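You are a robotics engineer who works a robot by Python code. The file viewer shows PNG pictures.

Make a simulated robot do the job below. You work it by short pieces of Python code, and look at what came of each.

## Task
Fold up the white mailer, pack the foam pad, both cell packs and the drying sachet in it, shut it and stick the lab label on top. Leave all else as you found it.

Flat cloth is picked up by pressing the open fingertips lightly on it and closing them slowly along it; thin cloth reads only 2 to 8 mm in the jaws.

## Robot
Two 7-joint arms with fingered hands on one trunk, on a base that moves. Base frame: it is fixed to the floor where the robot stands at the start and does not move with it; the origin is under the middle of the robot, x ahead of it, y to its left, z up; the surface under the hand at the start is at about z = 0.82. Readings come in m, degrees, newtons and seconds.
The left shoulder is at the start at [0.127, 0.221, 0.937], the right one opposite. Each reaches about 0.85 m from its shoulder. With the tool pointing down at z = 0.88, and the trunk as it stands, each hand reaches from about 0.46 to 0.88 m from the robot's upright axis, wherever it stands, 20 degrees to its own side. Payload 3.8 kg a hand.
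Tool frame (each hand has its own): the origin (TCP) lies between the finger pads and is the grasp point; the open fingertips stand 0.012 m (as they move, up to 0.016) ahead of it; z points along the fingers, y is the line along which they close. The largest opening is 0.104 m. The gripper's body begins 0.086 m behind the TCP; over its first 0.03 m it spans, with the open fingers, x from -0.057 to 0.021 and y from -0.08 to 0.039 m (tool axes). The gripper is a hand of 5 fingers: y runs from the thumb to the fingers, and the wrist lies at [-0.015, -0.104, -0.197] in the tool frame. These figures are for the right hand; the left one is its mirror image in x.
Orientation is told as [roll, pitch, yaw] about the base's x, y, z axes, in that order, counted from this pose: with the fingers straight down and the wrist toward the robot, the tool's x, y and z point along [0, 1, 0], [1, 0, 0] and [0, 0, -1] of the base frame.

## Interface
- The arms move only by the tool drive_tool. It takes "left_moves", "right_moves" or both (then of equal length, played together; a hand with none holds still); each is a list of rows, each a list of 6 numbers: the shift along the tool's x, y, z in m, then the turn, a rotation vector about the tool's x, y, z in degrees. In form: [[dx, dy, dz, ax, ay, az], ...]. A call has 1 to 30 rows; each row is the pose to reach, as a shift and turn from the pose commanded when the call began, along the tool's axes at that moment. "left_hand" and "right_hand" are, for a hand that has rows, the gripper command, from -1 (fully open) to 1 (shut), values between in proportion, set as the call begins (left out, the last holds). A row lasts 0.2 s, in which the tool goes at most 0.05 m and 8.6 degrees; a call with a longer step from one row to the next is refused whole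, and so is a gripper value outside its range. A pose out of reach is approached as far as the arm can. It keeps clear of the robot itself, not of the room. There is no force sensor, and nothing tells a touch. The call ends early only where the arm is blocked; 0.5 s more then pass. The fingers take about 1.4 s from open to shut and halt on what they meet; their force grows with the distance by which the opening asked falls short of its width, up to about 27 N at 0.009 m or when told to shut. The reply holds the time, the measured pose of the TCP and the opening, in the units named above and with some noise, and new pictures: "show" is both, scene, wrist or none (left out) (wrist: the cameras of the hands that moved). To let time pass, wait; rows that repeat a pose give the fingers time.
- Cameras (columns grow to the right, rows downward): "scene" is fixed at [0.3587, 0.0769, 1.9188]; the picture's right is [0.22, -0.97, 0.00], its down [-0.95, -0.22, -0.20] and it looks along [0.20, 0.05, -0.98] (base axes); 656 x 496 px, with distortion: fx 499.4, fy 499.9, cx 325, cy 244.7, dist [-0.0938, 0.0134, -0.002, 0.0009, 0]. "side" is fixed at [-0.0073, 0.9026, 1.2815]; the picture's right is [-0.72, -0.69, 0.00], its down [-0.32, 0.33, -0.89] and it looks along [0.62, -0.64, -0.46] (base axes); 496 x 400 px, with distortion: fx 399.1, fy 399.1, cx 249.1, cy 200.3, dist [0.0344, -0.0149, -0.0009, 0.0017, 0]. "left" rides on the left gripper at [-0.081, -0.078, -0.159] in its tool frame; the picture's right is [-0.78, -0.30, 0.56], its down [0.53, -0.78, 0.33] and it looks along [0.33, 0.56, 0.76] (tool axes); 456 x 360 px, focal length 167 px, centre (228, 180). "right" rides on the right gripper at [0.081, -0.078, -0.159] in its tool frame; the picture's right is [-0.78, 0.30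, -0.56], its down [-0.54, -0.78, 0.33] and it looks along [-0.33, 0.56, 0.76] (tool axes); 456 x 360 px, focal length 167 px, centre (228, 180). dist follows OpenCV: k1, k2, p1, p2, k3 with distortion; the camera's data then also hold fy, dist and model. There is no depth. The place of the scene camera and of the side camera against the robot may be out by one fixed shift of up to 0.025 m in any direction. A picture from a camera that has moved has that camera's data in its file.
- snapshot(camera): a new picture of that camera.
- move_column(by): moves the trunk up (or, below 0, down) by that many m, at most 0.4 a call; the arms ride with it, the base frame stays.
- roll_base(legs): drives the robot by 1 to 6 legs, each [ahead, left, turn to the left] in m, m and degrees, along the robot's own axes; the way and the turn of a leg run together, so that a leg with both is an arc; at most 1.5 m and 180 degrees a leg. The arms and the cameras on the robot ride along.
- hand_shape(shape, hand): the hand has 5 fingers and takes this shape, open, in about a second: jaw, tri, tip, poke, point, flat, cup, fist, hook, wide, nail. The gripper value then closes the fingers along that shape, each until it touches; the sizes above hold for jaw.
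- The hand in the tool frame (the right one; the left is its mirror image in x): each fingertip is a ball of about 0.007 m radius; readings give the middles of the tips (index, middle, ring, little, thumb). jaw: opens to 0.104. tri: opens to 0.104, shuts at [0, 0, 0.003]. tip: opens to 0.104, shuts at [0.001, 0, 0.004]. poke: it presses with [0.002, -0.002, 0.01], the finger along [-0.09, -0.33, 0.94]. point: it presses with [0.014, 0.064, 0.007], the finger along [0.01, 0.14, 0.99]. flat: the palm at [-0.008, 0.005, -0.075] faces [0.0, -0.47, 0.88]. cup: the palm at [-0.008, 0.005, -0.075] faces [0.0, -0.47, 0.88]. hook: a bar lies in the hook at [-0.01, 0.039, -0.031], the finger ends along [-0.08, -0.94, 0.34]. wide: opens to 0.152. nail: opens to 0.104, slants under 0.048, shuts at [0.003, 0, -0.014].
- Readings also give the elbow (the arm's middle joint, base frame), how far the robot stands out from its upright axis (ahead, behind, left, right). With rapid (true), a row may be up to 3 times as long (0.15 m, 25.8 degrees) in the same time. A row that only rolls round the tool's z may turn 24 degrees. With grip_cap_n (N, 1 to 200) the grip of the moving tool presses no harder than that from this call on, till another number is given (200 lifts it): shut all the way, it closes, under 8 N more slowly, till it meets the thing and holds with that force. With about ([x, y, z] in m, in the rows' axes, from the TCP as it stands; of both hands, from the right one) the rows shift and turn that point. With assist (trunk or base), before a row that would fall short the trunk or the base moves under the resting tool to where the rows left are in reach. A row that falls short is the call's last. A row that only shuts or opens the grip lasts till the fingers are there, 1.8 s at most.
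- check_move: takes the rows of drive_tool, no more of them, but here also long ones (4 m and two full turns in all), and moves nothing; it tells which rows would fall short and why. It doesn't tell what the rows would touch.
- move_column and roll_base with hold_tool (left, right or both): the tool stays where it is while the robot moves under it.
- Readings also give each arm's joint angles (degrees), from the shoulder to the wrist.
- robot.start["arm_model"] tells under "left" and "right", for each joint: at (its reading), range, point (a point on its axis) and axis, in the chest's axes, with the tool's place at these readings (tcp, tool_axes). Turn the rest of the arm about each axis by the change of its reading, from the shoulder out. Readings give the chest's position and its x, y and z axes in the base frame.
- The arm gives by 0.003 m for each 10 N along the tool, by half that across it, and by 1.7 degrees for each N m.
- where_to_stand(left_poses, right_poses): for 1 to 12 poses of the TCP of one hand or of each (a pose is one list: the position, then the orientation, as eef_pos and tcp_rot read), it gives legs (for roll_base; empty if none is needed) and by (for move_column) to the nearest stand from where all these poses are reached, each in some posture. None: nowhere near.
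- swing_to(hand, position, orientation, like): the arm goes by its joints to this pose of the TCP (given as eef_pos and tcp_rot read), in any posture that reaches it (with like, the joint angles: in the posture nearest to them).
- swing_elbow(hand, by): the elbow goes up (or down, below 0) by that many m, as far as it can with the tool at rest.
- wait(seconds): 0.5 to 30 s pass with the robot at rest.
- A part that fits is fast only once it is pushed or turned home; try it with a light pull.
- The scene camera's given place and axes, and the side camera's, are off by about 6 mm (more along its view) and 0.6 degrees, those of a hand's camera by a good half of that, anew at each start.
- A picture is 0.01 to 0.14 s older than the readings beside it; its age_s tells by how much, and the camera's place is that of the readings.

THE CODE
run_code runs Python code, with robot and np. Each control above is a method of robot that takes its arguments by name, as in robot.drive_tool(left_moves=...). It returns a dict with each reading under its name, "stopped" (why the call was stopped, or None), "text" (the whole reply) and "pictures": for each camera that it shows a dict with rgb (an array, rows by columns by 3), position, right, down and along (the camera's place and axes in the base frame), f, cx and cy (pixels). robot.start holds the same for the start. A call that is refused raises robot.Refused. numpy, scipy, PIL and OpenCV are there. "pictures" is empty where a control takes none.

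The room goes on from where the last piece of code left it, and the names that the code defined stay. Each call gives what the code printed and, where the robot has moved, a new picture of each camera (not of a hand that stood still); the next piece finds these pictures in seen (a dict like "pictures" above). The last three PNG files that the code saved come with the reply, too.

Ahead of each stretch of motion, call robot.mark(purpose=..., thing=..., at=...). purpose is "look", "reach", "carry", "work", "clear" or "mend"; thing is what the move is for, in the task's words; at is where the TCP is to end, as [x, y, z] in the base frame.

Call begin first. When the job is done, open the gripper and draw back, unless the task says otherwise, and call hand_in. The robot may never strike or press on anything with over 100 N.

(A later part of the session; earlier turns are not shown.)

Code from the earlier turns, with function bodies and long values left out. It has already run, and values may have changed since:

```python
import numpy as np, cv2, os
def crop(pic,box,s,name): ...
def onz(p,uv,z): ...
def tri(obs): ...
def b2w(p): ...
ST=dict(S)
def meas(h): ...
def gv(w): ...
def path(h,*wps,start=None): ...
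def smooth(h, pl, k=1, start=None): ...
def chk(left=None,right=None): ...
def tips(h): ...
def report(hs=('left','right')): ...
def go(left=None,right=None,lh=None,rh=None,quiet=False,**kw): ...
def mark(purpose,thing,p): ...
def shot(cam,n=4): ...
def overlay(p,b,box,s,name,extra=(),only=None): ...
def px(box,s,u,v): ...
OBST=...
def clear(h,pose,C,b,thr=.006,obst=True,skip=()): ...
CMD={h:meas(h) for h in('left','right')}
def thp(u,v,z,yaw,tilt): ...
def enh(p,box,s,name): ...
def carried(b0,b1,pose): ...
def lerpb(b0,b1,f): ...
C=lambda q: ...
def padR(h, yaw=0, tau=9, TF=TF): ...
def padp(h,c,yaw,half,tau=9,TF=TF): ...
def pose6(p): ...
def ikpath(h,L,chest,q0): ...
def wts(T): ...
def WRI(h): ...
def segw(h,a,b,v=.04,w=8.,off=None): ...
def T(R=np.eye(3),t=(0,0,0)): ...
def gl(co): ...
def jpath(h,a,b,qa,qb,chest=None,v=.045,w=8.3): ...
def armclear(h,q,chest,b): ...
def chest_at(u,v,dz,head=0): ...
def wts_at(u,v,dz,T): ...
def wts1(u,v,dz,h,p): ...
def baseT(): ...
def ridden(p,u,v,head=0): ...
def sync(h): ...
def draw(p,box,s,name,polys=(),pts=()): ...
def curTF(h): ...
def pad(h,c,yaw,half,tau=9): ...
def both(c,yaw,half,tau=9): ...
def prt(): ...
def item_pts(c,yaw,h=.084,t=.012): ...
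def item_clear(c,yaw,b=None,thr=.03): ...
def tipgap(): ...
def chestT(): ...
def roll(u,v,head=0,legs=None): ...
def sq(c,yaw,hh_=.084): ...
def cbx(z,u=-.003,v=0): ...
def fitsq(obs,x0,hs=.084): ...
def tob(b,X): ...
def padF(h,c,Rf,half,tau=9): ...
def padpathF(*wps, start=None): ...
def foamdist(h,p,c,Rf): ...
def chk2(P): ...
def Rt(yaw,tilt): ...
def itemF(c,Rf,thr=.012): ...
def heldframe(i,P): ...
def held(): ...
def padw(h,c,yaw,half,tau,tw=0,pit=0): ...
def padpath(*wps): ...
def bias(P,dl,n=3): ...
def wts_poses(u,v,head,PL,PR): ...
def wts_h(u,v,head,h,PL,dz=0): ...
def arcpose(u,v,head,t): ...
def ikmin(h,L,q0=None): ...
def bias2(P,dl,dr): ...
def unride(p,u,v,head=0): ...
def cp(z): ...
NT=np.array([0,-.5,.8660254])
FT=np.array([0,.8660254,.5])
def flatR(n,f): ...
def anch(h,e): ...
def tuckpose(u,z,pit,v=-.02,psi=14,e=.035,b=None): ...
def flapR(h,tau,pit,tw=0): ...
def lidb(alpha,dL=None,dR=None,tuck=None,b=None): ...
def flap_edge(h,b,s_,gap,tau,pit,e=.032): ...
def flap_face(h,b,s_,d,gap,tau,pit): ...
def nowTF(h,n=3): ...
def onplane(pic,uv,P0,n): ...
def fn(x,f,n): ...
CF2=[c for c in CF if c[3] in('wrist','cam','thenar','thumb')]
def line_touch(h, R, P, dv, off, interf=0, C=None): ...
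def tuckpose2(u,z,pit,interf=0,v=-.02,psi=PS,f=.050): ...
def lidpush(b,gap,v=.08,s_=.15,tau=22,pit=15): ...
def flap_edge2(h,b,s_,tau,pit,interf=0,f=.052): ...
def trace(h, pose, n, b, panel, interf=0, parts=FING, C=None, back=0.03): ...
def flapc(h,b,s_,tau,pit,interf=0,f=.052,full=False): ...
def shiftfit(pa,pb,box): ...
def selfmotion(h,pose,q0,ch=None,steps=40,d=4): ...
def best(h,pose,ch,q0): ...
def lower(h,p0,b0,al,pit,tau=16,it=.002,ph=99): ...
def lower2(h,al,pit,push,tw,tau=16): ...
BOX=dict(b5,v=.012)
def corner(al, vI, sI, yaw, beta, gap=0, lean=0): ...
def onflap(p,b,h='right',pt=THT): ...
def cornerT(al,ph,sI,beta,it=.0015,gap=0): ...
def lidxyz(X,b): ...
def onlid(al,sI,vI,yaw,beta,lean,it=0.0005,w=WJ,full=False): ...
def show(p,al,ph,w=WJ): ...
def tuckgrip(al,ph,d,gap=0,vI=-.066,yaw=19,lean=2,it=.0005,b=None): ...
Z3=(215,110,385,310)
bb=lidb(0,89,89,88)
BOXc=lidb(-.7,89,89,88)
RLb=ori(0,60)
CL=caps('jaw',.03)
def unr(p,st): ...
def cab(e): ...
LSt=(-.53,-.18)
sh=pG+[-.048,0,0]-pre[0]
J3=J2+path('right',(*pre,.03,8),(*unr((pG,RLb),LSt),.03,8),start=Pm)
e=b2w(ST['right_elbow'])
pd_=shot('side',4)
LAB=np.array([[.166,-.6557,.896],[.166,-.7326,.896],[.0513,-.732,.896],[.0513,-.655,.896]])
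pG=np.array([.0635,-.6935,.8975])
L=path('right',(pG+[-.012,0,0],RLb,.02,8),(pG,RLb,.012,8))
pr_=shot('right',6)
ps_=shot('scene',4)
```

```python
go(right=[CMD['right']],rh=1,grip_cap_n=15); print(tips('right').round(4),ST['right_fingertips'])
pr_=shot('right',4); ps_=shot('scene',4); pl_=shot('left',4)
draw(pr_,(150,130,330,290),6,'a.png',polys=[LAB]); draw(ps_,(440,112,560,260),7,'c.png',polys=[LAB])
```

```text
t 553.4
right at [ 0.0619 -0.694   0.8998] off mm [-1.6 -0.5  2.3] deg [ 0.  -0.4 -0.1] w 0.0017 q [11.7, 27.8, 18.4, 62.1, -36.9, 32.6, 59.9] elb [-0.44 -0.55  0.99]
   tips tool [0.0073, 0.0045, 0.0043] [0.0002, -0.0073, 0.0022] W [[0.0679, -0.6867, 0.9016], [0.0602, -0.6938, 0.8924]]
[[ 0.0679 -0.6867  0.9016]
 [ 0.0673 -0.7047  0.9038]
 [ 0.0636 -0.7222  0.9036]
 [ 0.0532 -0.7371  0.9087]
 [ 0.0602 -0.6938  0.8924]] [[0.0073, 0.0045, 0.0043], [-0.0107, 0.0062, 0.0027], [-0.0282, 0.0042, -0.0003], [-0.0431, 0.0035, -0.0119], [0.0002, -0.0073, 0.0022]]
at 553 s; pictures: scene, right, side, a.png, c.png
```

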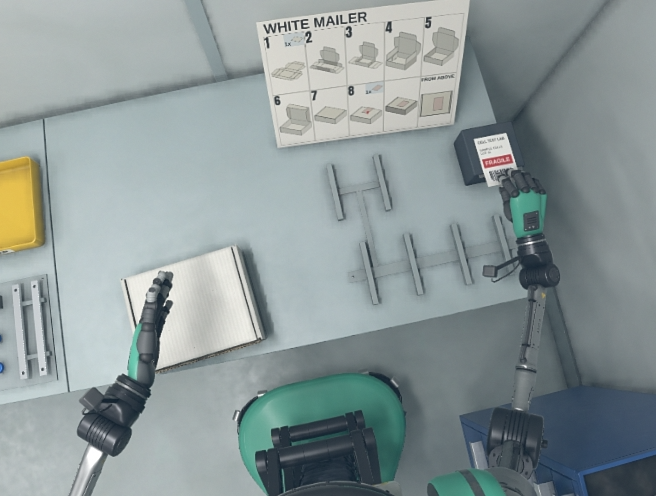

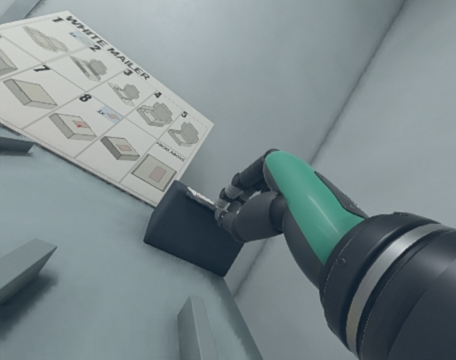

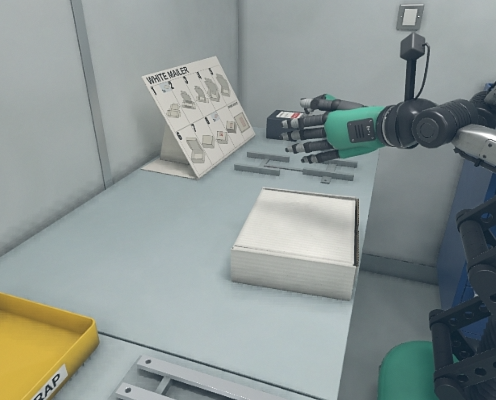

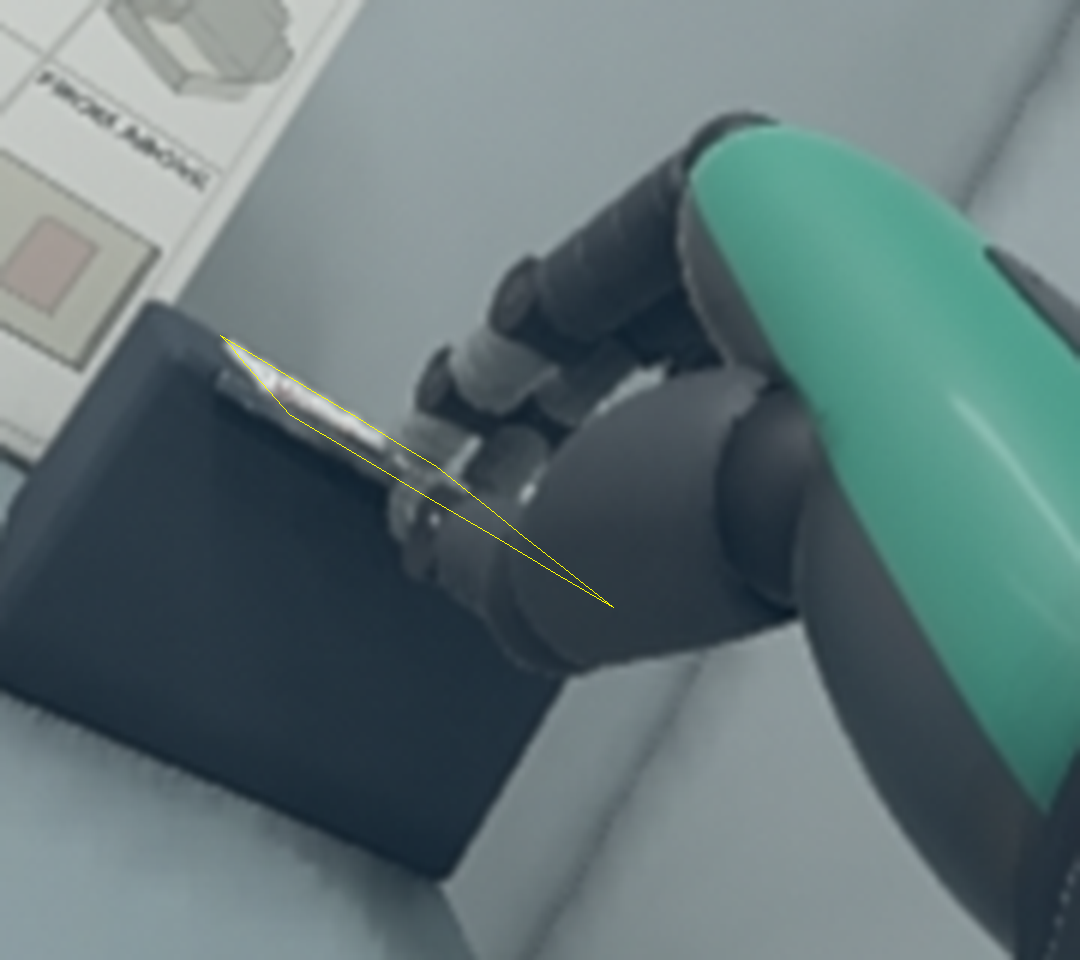

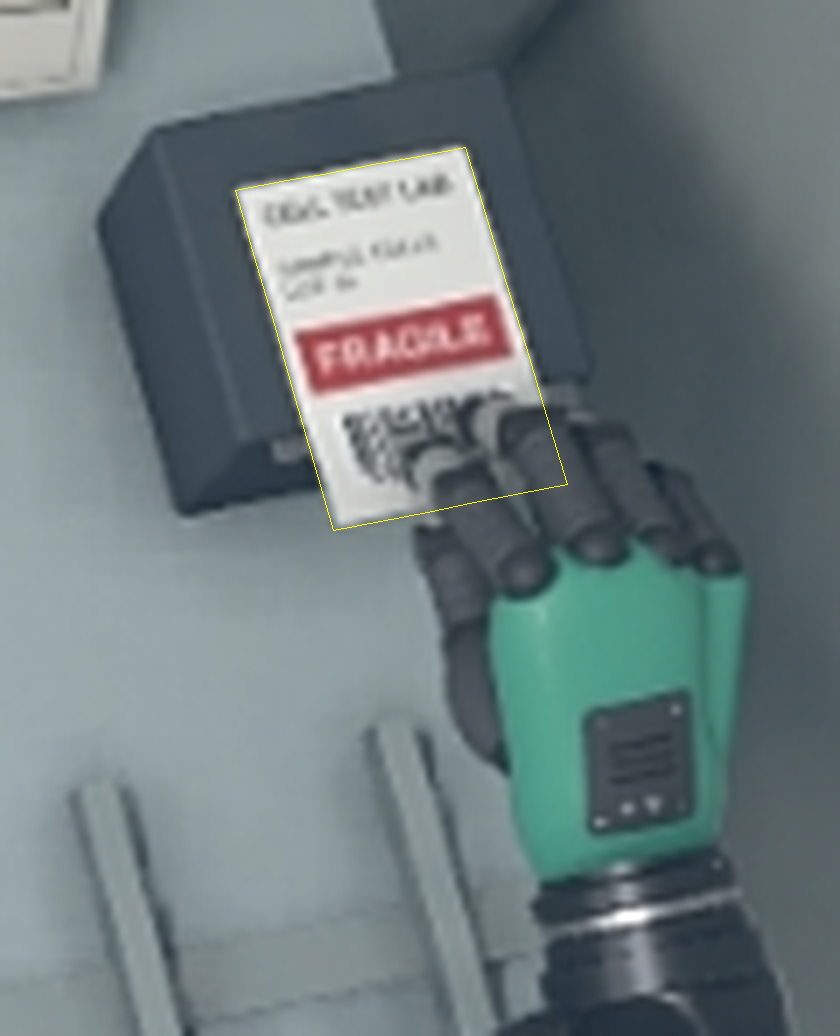

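```python
p0,R0_=CMD['right']
L=[(p0+[du,0,dz],R0_) for du,dz in((0,.005),(.001,.011),(.002,.018),(.003,.026),(.003,.035))]
mark('carry','lab label',cbx(.12,-.04,-.02))
go(right=L); print(tips('right').round(4),ST['right_fingertips'])
pr_=shot('right',4); ps_=shot('scene',4); pl_=shot('left',4); pd_=shot('side',4)
draw(pr_,(150,130,330,290),6,'a.png',polys=[LAB]); draw(ps_,(440,112,560,260),7,'c.png',polys=[LAB]); crop(pl_,(260,195,340,285),10,'b.png')
```

```text
t 555.0
right at [ 0.0656 -0.6928  0.9313] off mm [-0.9  0.7 -1.2] deg [ 0.1 -0.1 -0.1] w 0.0003 q [9.3, 31.1, 16.3, 68.9, -36.9, 26.9, 65.4] elb [-0.45 -0.56  0.99]
   tips tool [0.0026, 0.0029, 0.004] [-0.0015, -0.0064, 0.0015] W [[0.0705, -0.6903, 0.9318], [0.0637, -0.6943, 0.925]]
[[ 0.0705 -0.6903  0.9318]
 [ 0.071  -0.7024  0.9333]
 [ 0.0658 -0.72    0.9323]
 [ 0.0561 -0.7349  0.9388]
 [ 0.0637 -0.6943  0.925 ]] [[0.0026, 0.0029, 0.004], [-0.0095, 0.0045, 0.0037], [-0.0272, 0.0011, -0.0003], [-0.0421, 0.0019, -0.0119], [-0.0015, -0.0064, 0.0015]]
at 555 s; pictures: scene, right, side, a.png, c.png, b.png
```

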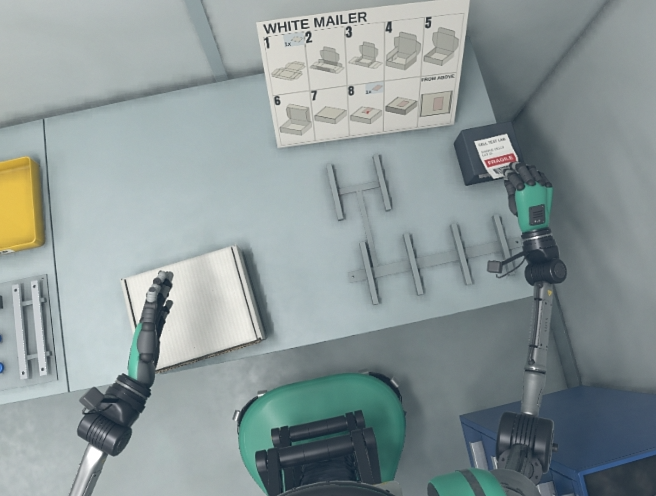

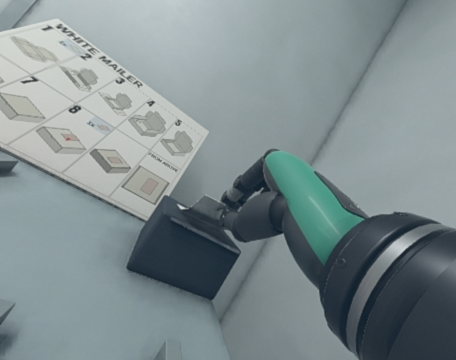

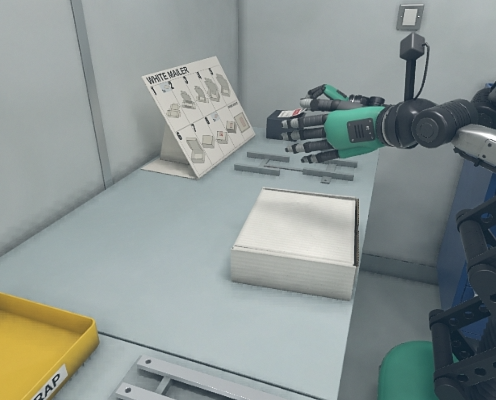

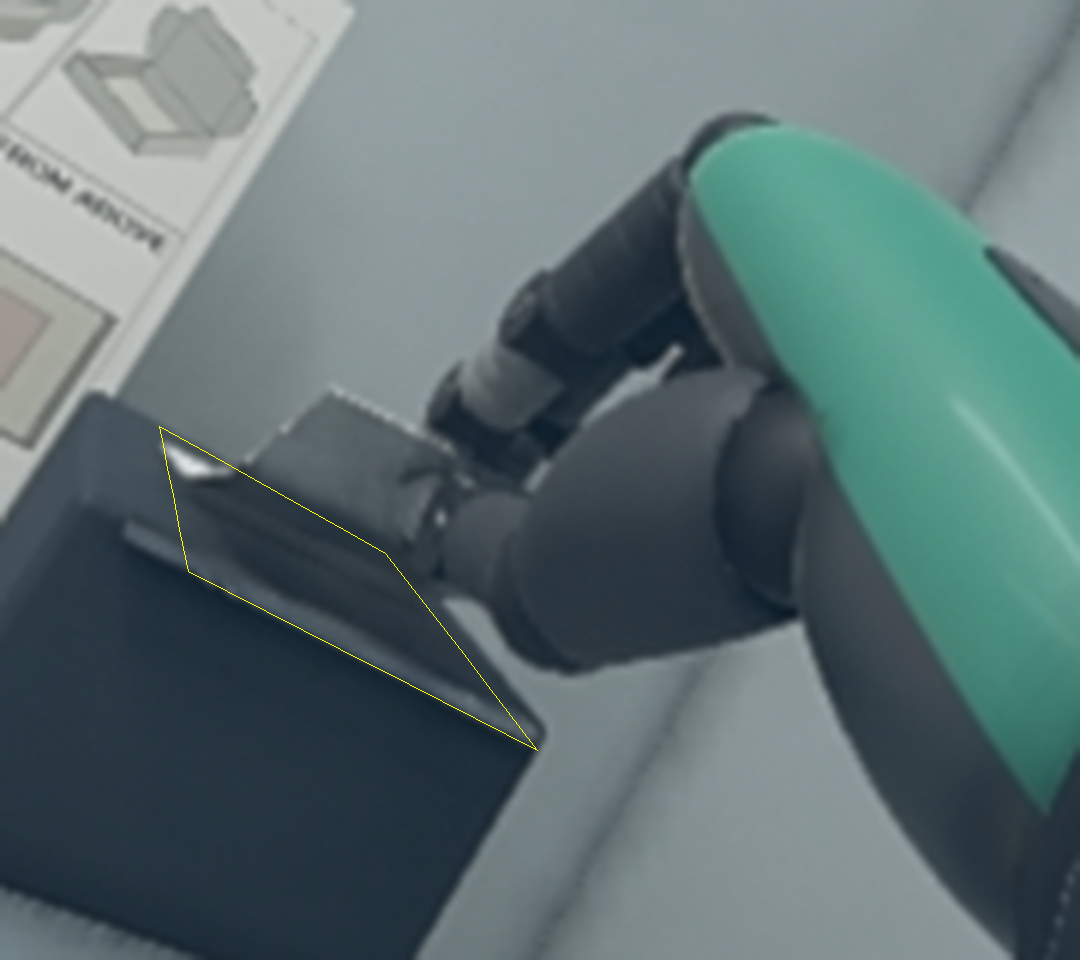

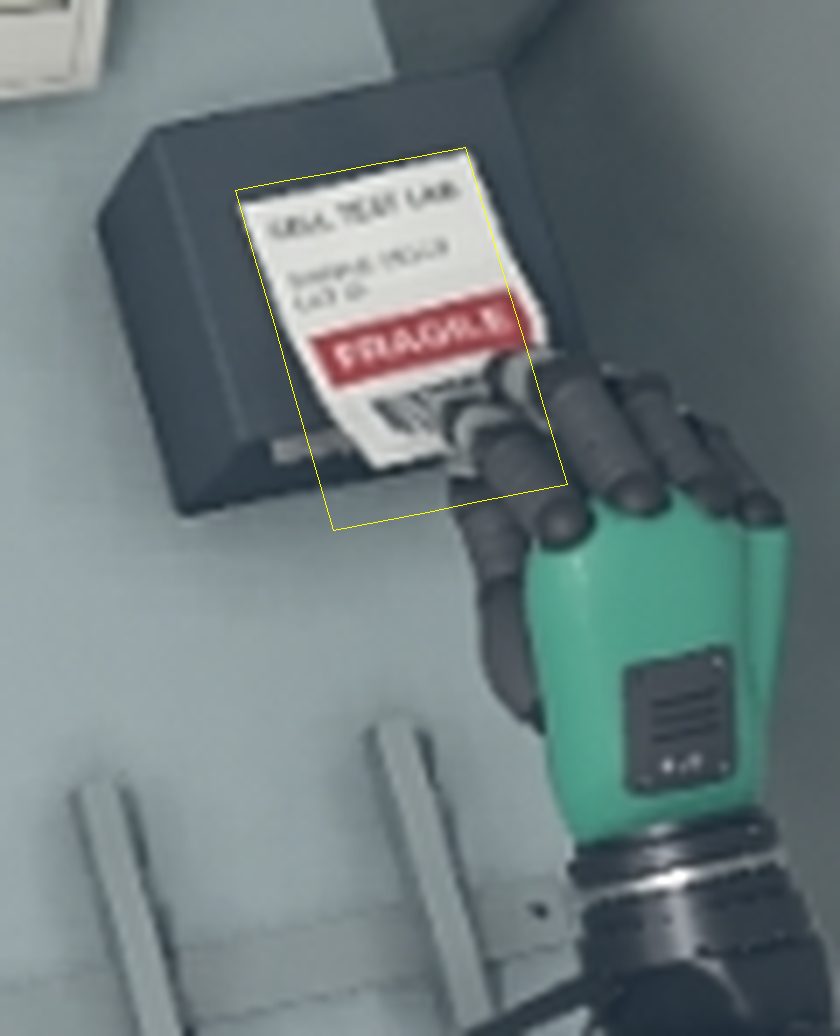

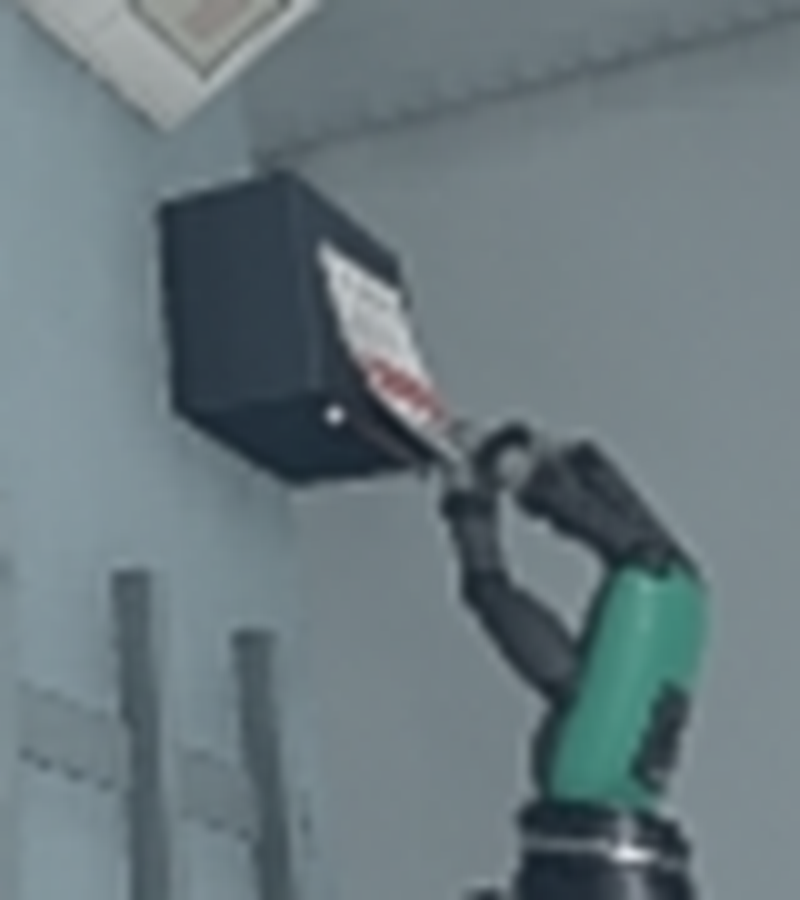

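```python
p0,R0_=CMD['right']
L=[(p0+[du,dv,dz],R0_) for du,dv,dz in((0,0,.01),(0,0,.024),(-.001,.002,.04),(-.003,.006,.057),(-.006,.012,.072))]
go(right=L,rh=1,grip_cap_n=7); print(tips('right').round(4),ST['right_fingertips'])
pr_=shot('right',4); ps_=shot('scene',4); pl_=shot('left',4); pd_=shot('side',4)
crop(pr_,(130,130,330,320),5,'a.png'); crop(ps_,(440,100,570,250),7,'c.png'); crop(pl_,(265,195,355,295),10,'b.png')
```

```text
t 557.0
right at [ 0.0633 -0.6831  1.0038] off mm [ 2.8 -1.6 -0.7] deg [ 0.1 -0.1 -0.1] w 0.0 q [2.7, 40.7, 13.5, 83.9, -35.1, 14.7, 76.1] elb [-0.47 -0.6   1.02]
   tips tool [0.0047, 0.0026, 0.0041] [0.0001, -0.0073, 0.0025] W [[0.0681, -0.6784, 1.004], [0.0618, -0.6829, 0.9962]]
[[ 0.0681 -0.6784  1.004 ]
 [ 0.0687 -0.6943  1.006 ]
 [ 0.0646 -0.7104  1.0056]
 [ 0.0538 -0.7252  1.0113]
 [ 0.0618 -0.6829  0.9962]] [[0.0047, 0.0026, 0.0041], [-0.0112, 0.0046, 0.0036], [-0.0273, 0.0023, 0.0003], [-0.0421, 0.0019, -0.0119], [0.0001, -0.0073, 0.0025]]
at 557 s; pictures: scene, right, side, a.png, c.png, b.png
```

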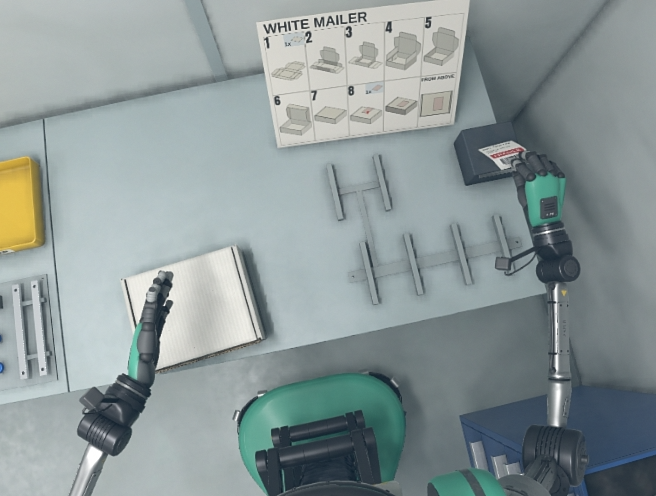

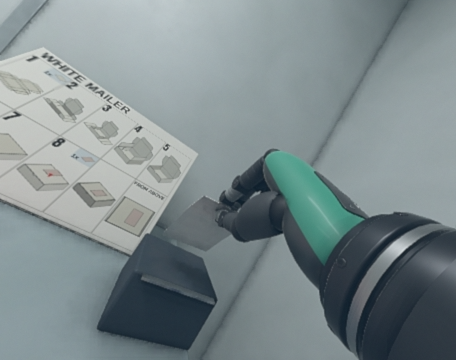

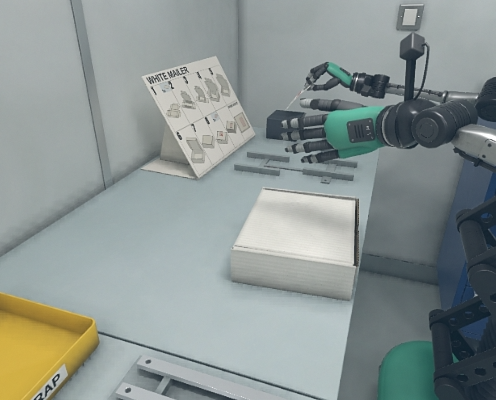

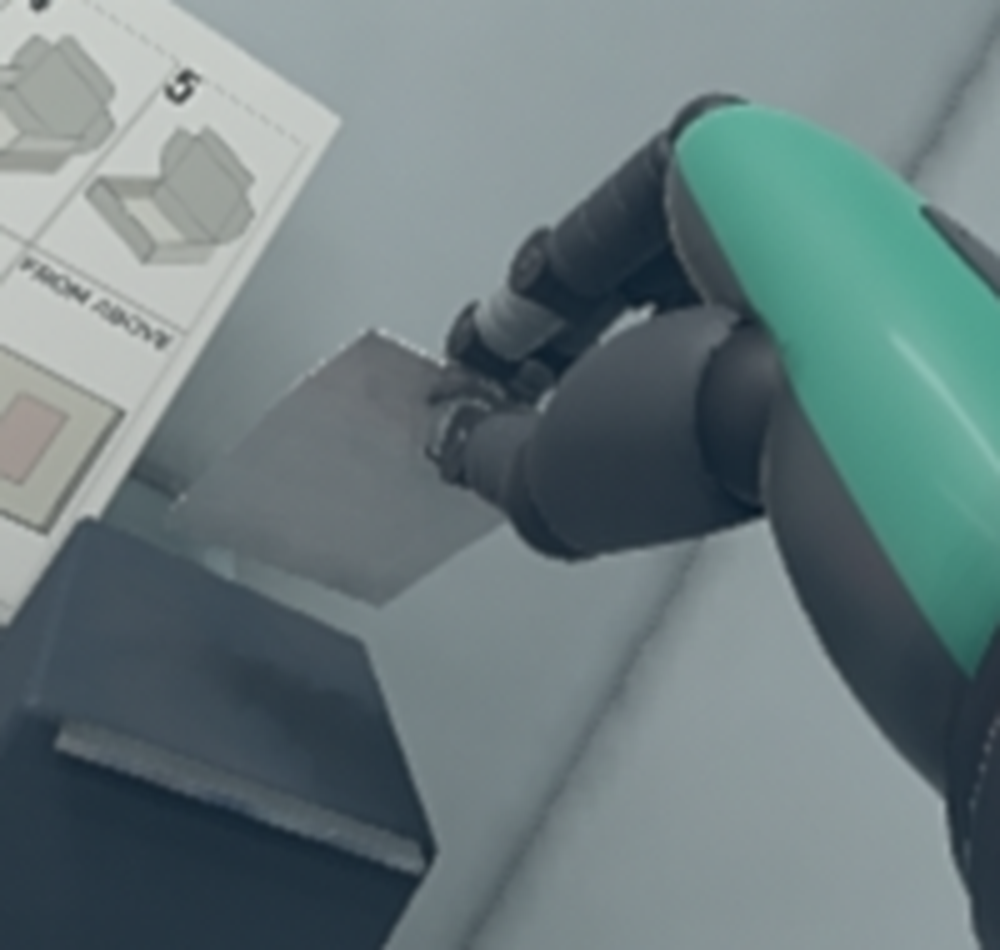

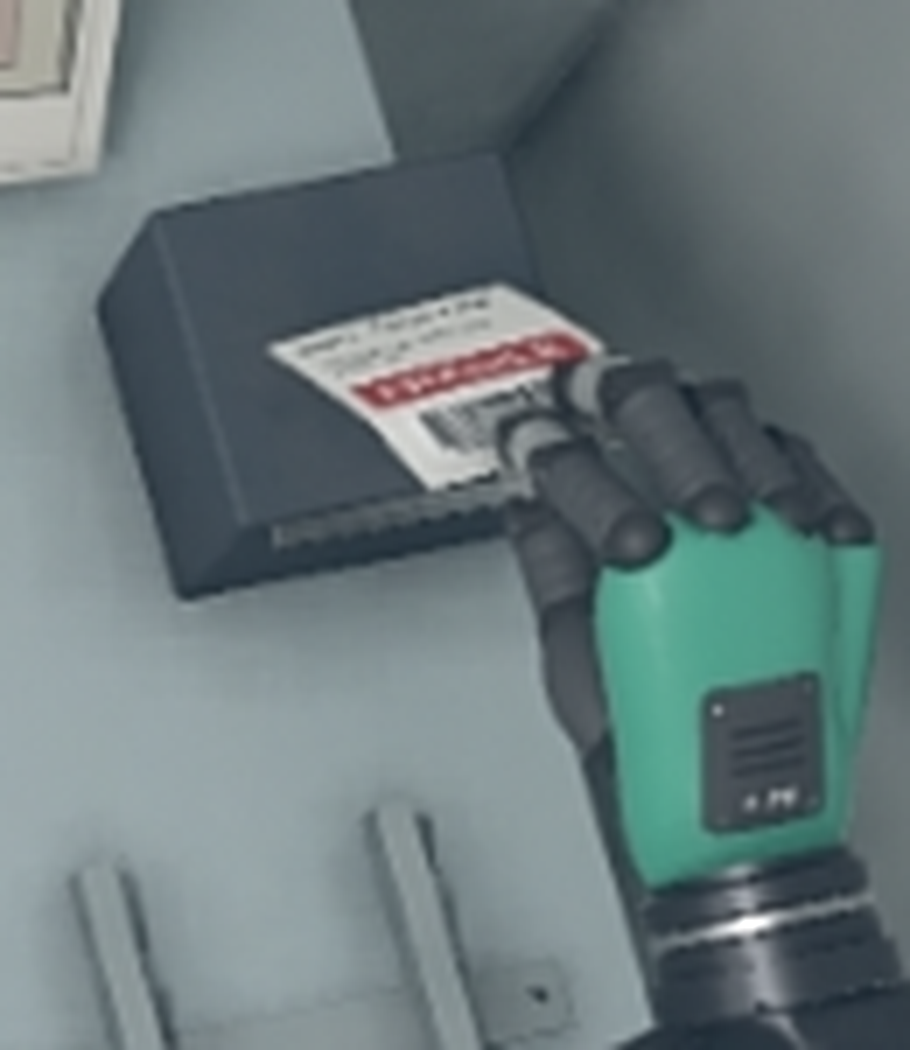

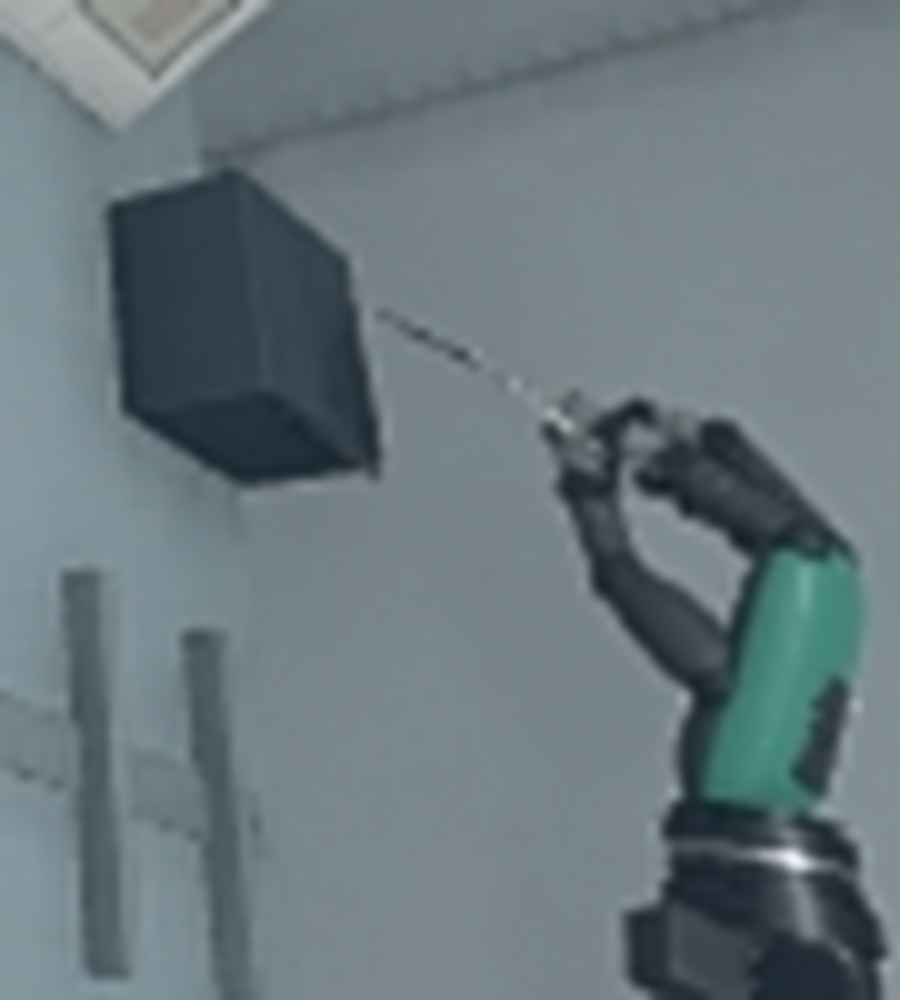

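```python
RZ=(130,130,330,320); SZ=(440,100,570,250); p,R=meas('right'); LT_=[]
for nm,a,b in(('far left',(172,515),(268,348)),('far right',(382,605),(503,284)),('near left',(372,328),(428,490))):
    X,e=tri([(pr_,px(RZ,5,*a)),(ps_,px(SZ,7,*b))]); print(nm,X.round(4),e,'tool',(R.T@(X-p)).round(4)); LT_.append(X)
print(np.linalg.norm(LT_[0]-LT_[1]),np.linalg.norm(LT_[0]-LT_[2]))
d=LT_[0]-LT_[2]; print('slope',np.degrees(np.arctan2(-d[2],np.hypot(d[0],d[1]))))
crop(pd_,(255,45,385,145),8,'a.png')
```

```text
far left [ 0.13   -0.6489  0.9252] [0.0017, 0.0017] tool [ 0.0341 -0.035   0.097 ]
far right [ 0.1355 -0.7249  0.9266] [0.0004, 0.0004] tool [-0.0418 -0.0308  0.1011]
near left [ 0.0526 -0.6479  1.0048] [0.0006, 0.0006] tool [ 0.0351 -0.0046 -0.0098]
0.07617504142955549 0.11099825243678524
slope 45.775102126192046
at 557 s; pictures: a.png
```

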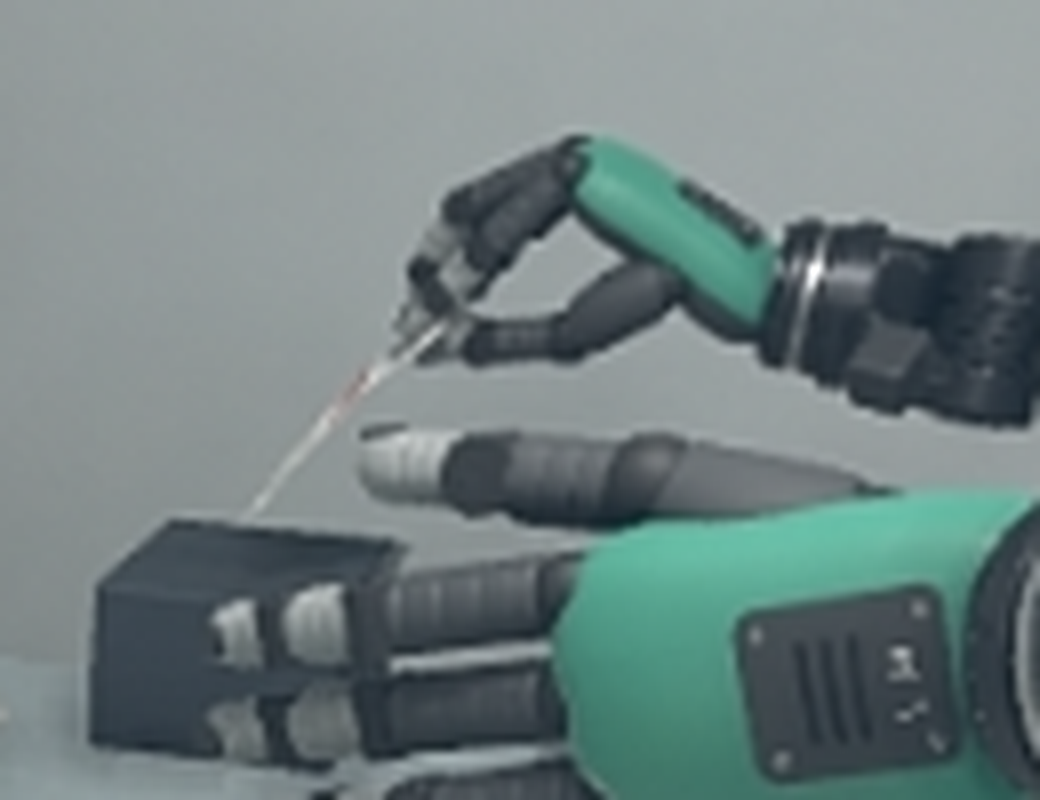

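```python
print(BOX, BOXc)
report() if False else None
```

```text
{'u': -0.07289720515752524, 'v': 0.012, 'yaw': 5.70630727736016, 'z': 0.8215, 'pitch': 0, 'F': 85.8828000579318, 'B': 87.71974880552034, 'lid': 2.145252279393009, 'tuck': 59, 'eFL': 90, 'eFR': 90, 'eBL': 90, 'eBR': 90, 'dL': 48.74361350241472, 'dR': 54.35862566500338, 'oL': 90, 'oR': 90.13025560790149, 'sL': 90, 'sR': 90, 'iL': 90, 'iR': 90, 'roll': 0} {'u': -0.07289720515752524, 'v': 0.012, 'yaw': 5.70630727736016, 'z': 0.8215, 'pitch': 0, 'F': 85.8828000579318, 'B': 87.71974880552034, 'lid': 92.98025119447965, 'tuck': 88, 'eFL': 90, 'eFR': 90, 'eBL': 90, 'eBR': 90, 'dL': 89, 'dR': 89, 'oL': 90, 'oR': 90.13025560790149, 'sL': 90, 'sR': 90, 'iL': 90, 'iR': 90, 'roll': 0}
at 557 s; pictures: none, as the robot has not moved
```

```python
print(OBST)
sc=shot('scene'); sd=shot('side'); rc=shot('right'); lc=shot('left')
crop(sc,(0,0,656,496),1.6,'a.png'); crop(sd,(0,0,496,400),2,'b.png'); crop(rc,(0,0,456,360),2.2,'c.png')
```

```text
{'disp': ((0.086, -0.752, 0.8197), (0.192, -0.636, 0.895)), 'table': ((-0.193, -0.75, 0.79), (0.46, 1.2, 0.8197)), 'railF': ((0.06, -0.453, 0.8197), (0.196, -0.44, 0.836)), 'railF2': ((0.06, -0.342, 0.8197), (0.196, -0.33, 0.836)), 'railA': ((-0.137, -0.472, 0.8197), (0.001, -0.458, 0.836)), 'railA2': ((-0.137, -0.382, 0.8197), (0.001, -0.368, 0.836)), 'railB': ((-0.137, -0.584, 0.8197), (0.001, -0.57, 0.836)), 'railB2': ((-0.137, -0.69, 0.8197), (0.001, -0.675, 0.836)), 'bar': ((0.0765, -0.744, 0.889), (0.087, -0.644, 0.8955))}
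at 557 s; pictures: a.png, b.png, c.png
```

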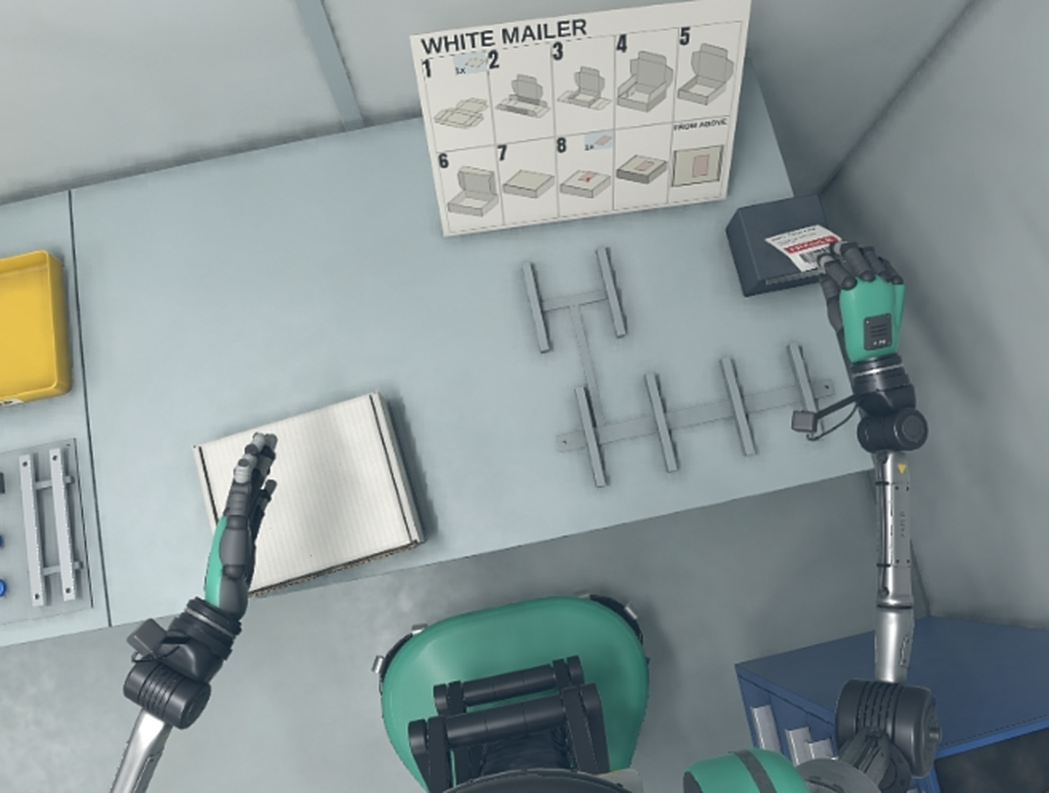

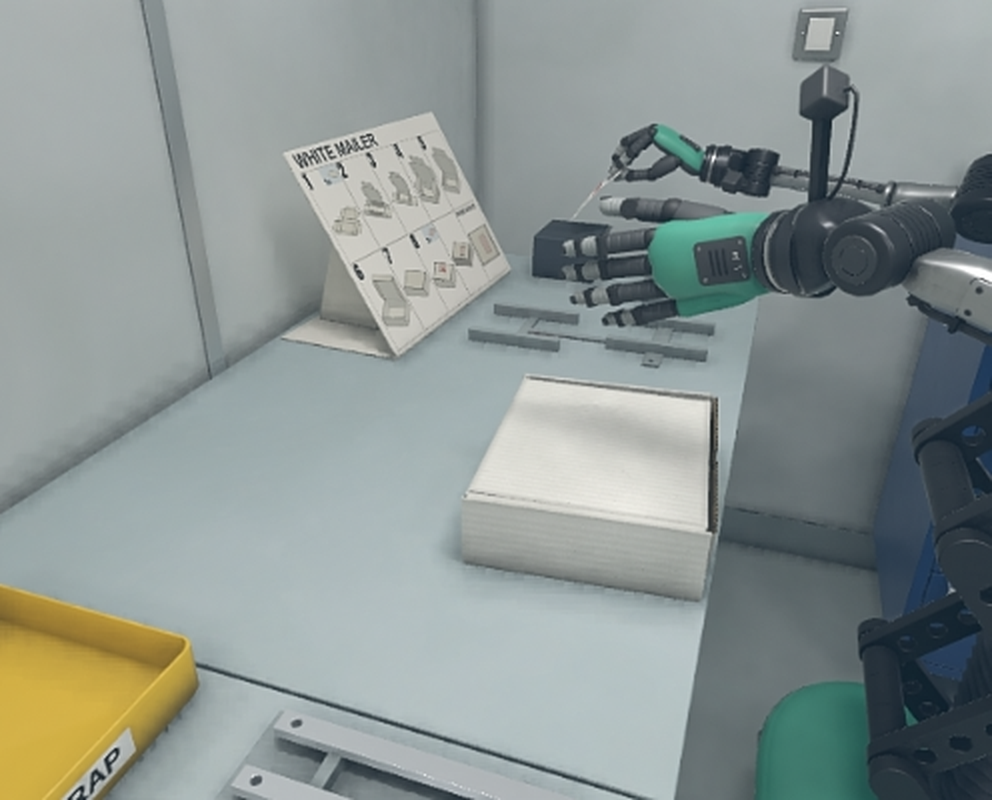

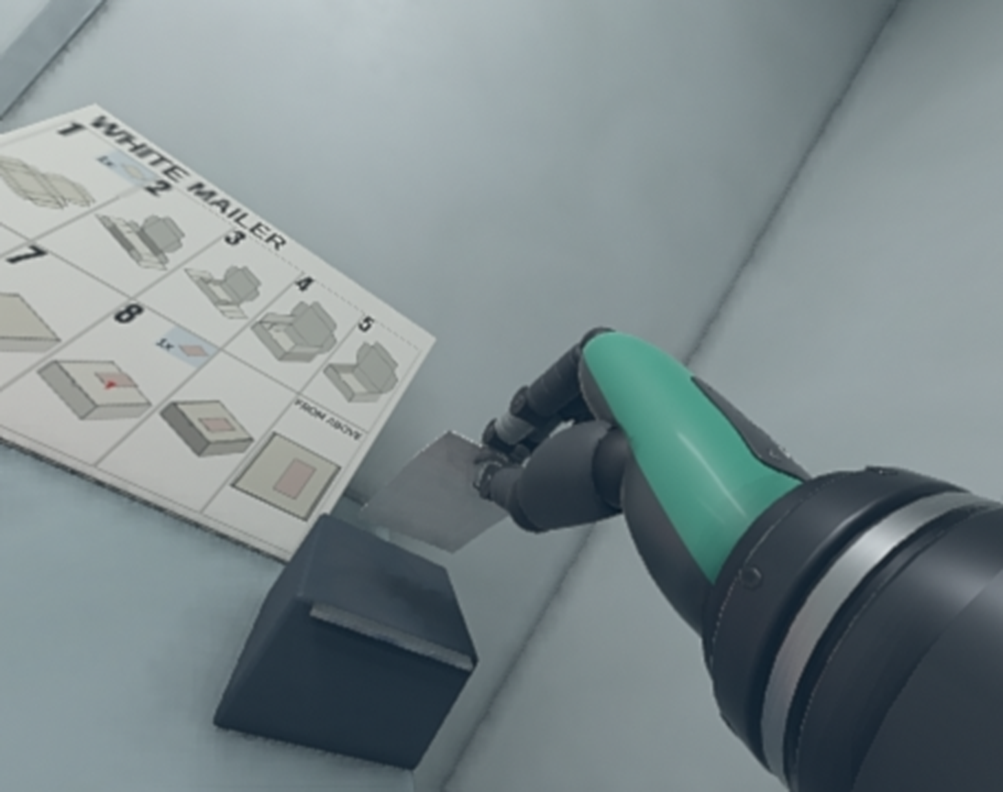

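```python
crop(sd,(270,45,400,135),8,'a.png'); crop(rc,(150,140,300,270),7,'b.png'); crop(sc,(335,70,470,140),8,'c.png')
print(meas('right'), ST['right_fingertips'], ST['right_width'])
print(ST['left_fingertips'], FT, NT)
print(meas('left'))
```

```text
(array([ 0.06328692, -0.68307268,  1.0038    ]), array([[ 2.53728766e-03,  4.98475259e-01,  8.66900212e-01],
       [ 9.99993375e-01, -3.52745429e-03, -8.98514206e-04],
       [ 2.61006378e-03,  8.66896749e-01, -4.98480907e-01]])) [[0.0047, 0.0026, 0.0041], [-0.0112, 0.0046, 0.0036], [-0.0273, 0.0023, 0.0003], [-0.0421, 0.0019, -0.0119], [0.0001, -0.0073, 0.0025]] 0.0
[[-0.0118, 0.0963, -0.0233], [0.0099, 0.103, -0.0143], [0.0335, 0.0984, -0.0239], [0.055, 0.0751, -0.0359], [-0.0415, 0.057, -0.0466]] [0.        0.8660254 0.5      ] [ 0.        -0.5        0.8660254]
(array([-0.11592092, -0.04468934,  1.0831    ]), array([[-0.29901139,  0.92155116,  0.24766034],
       [ 0.0757957 ,  0.28165068, -0.95651864],
       [-0.95123457, -0.26723838, -0.15406638]]))
at 557 s; pictures: a.png, b.png, c.png
```

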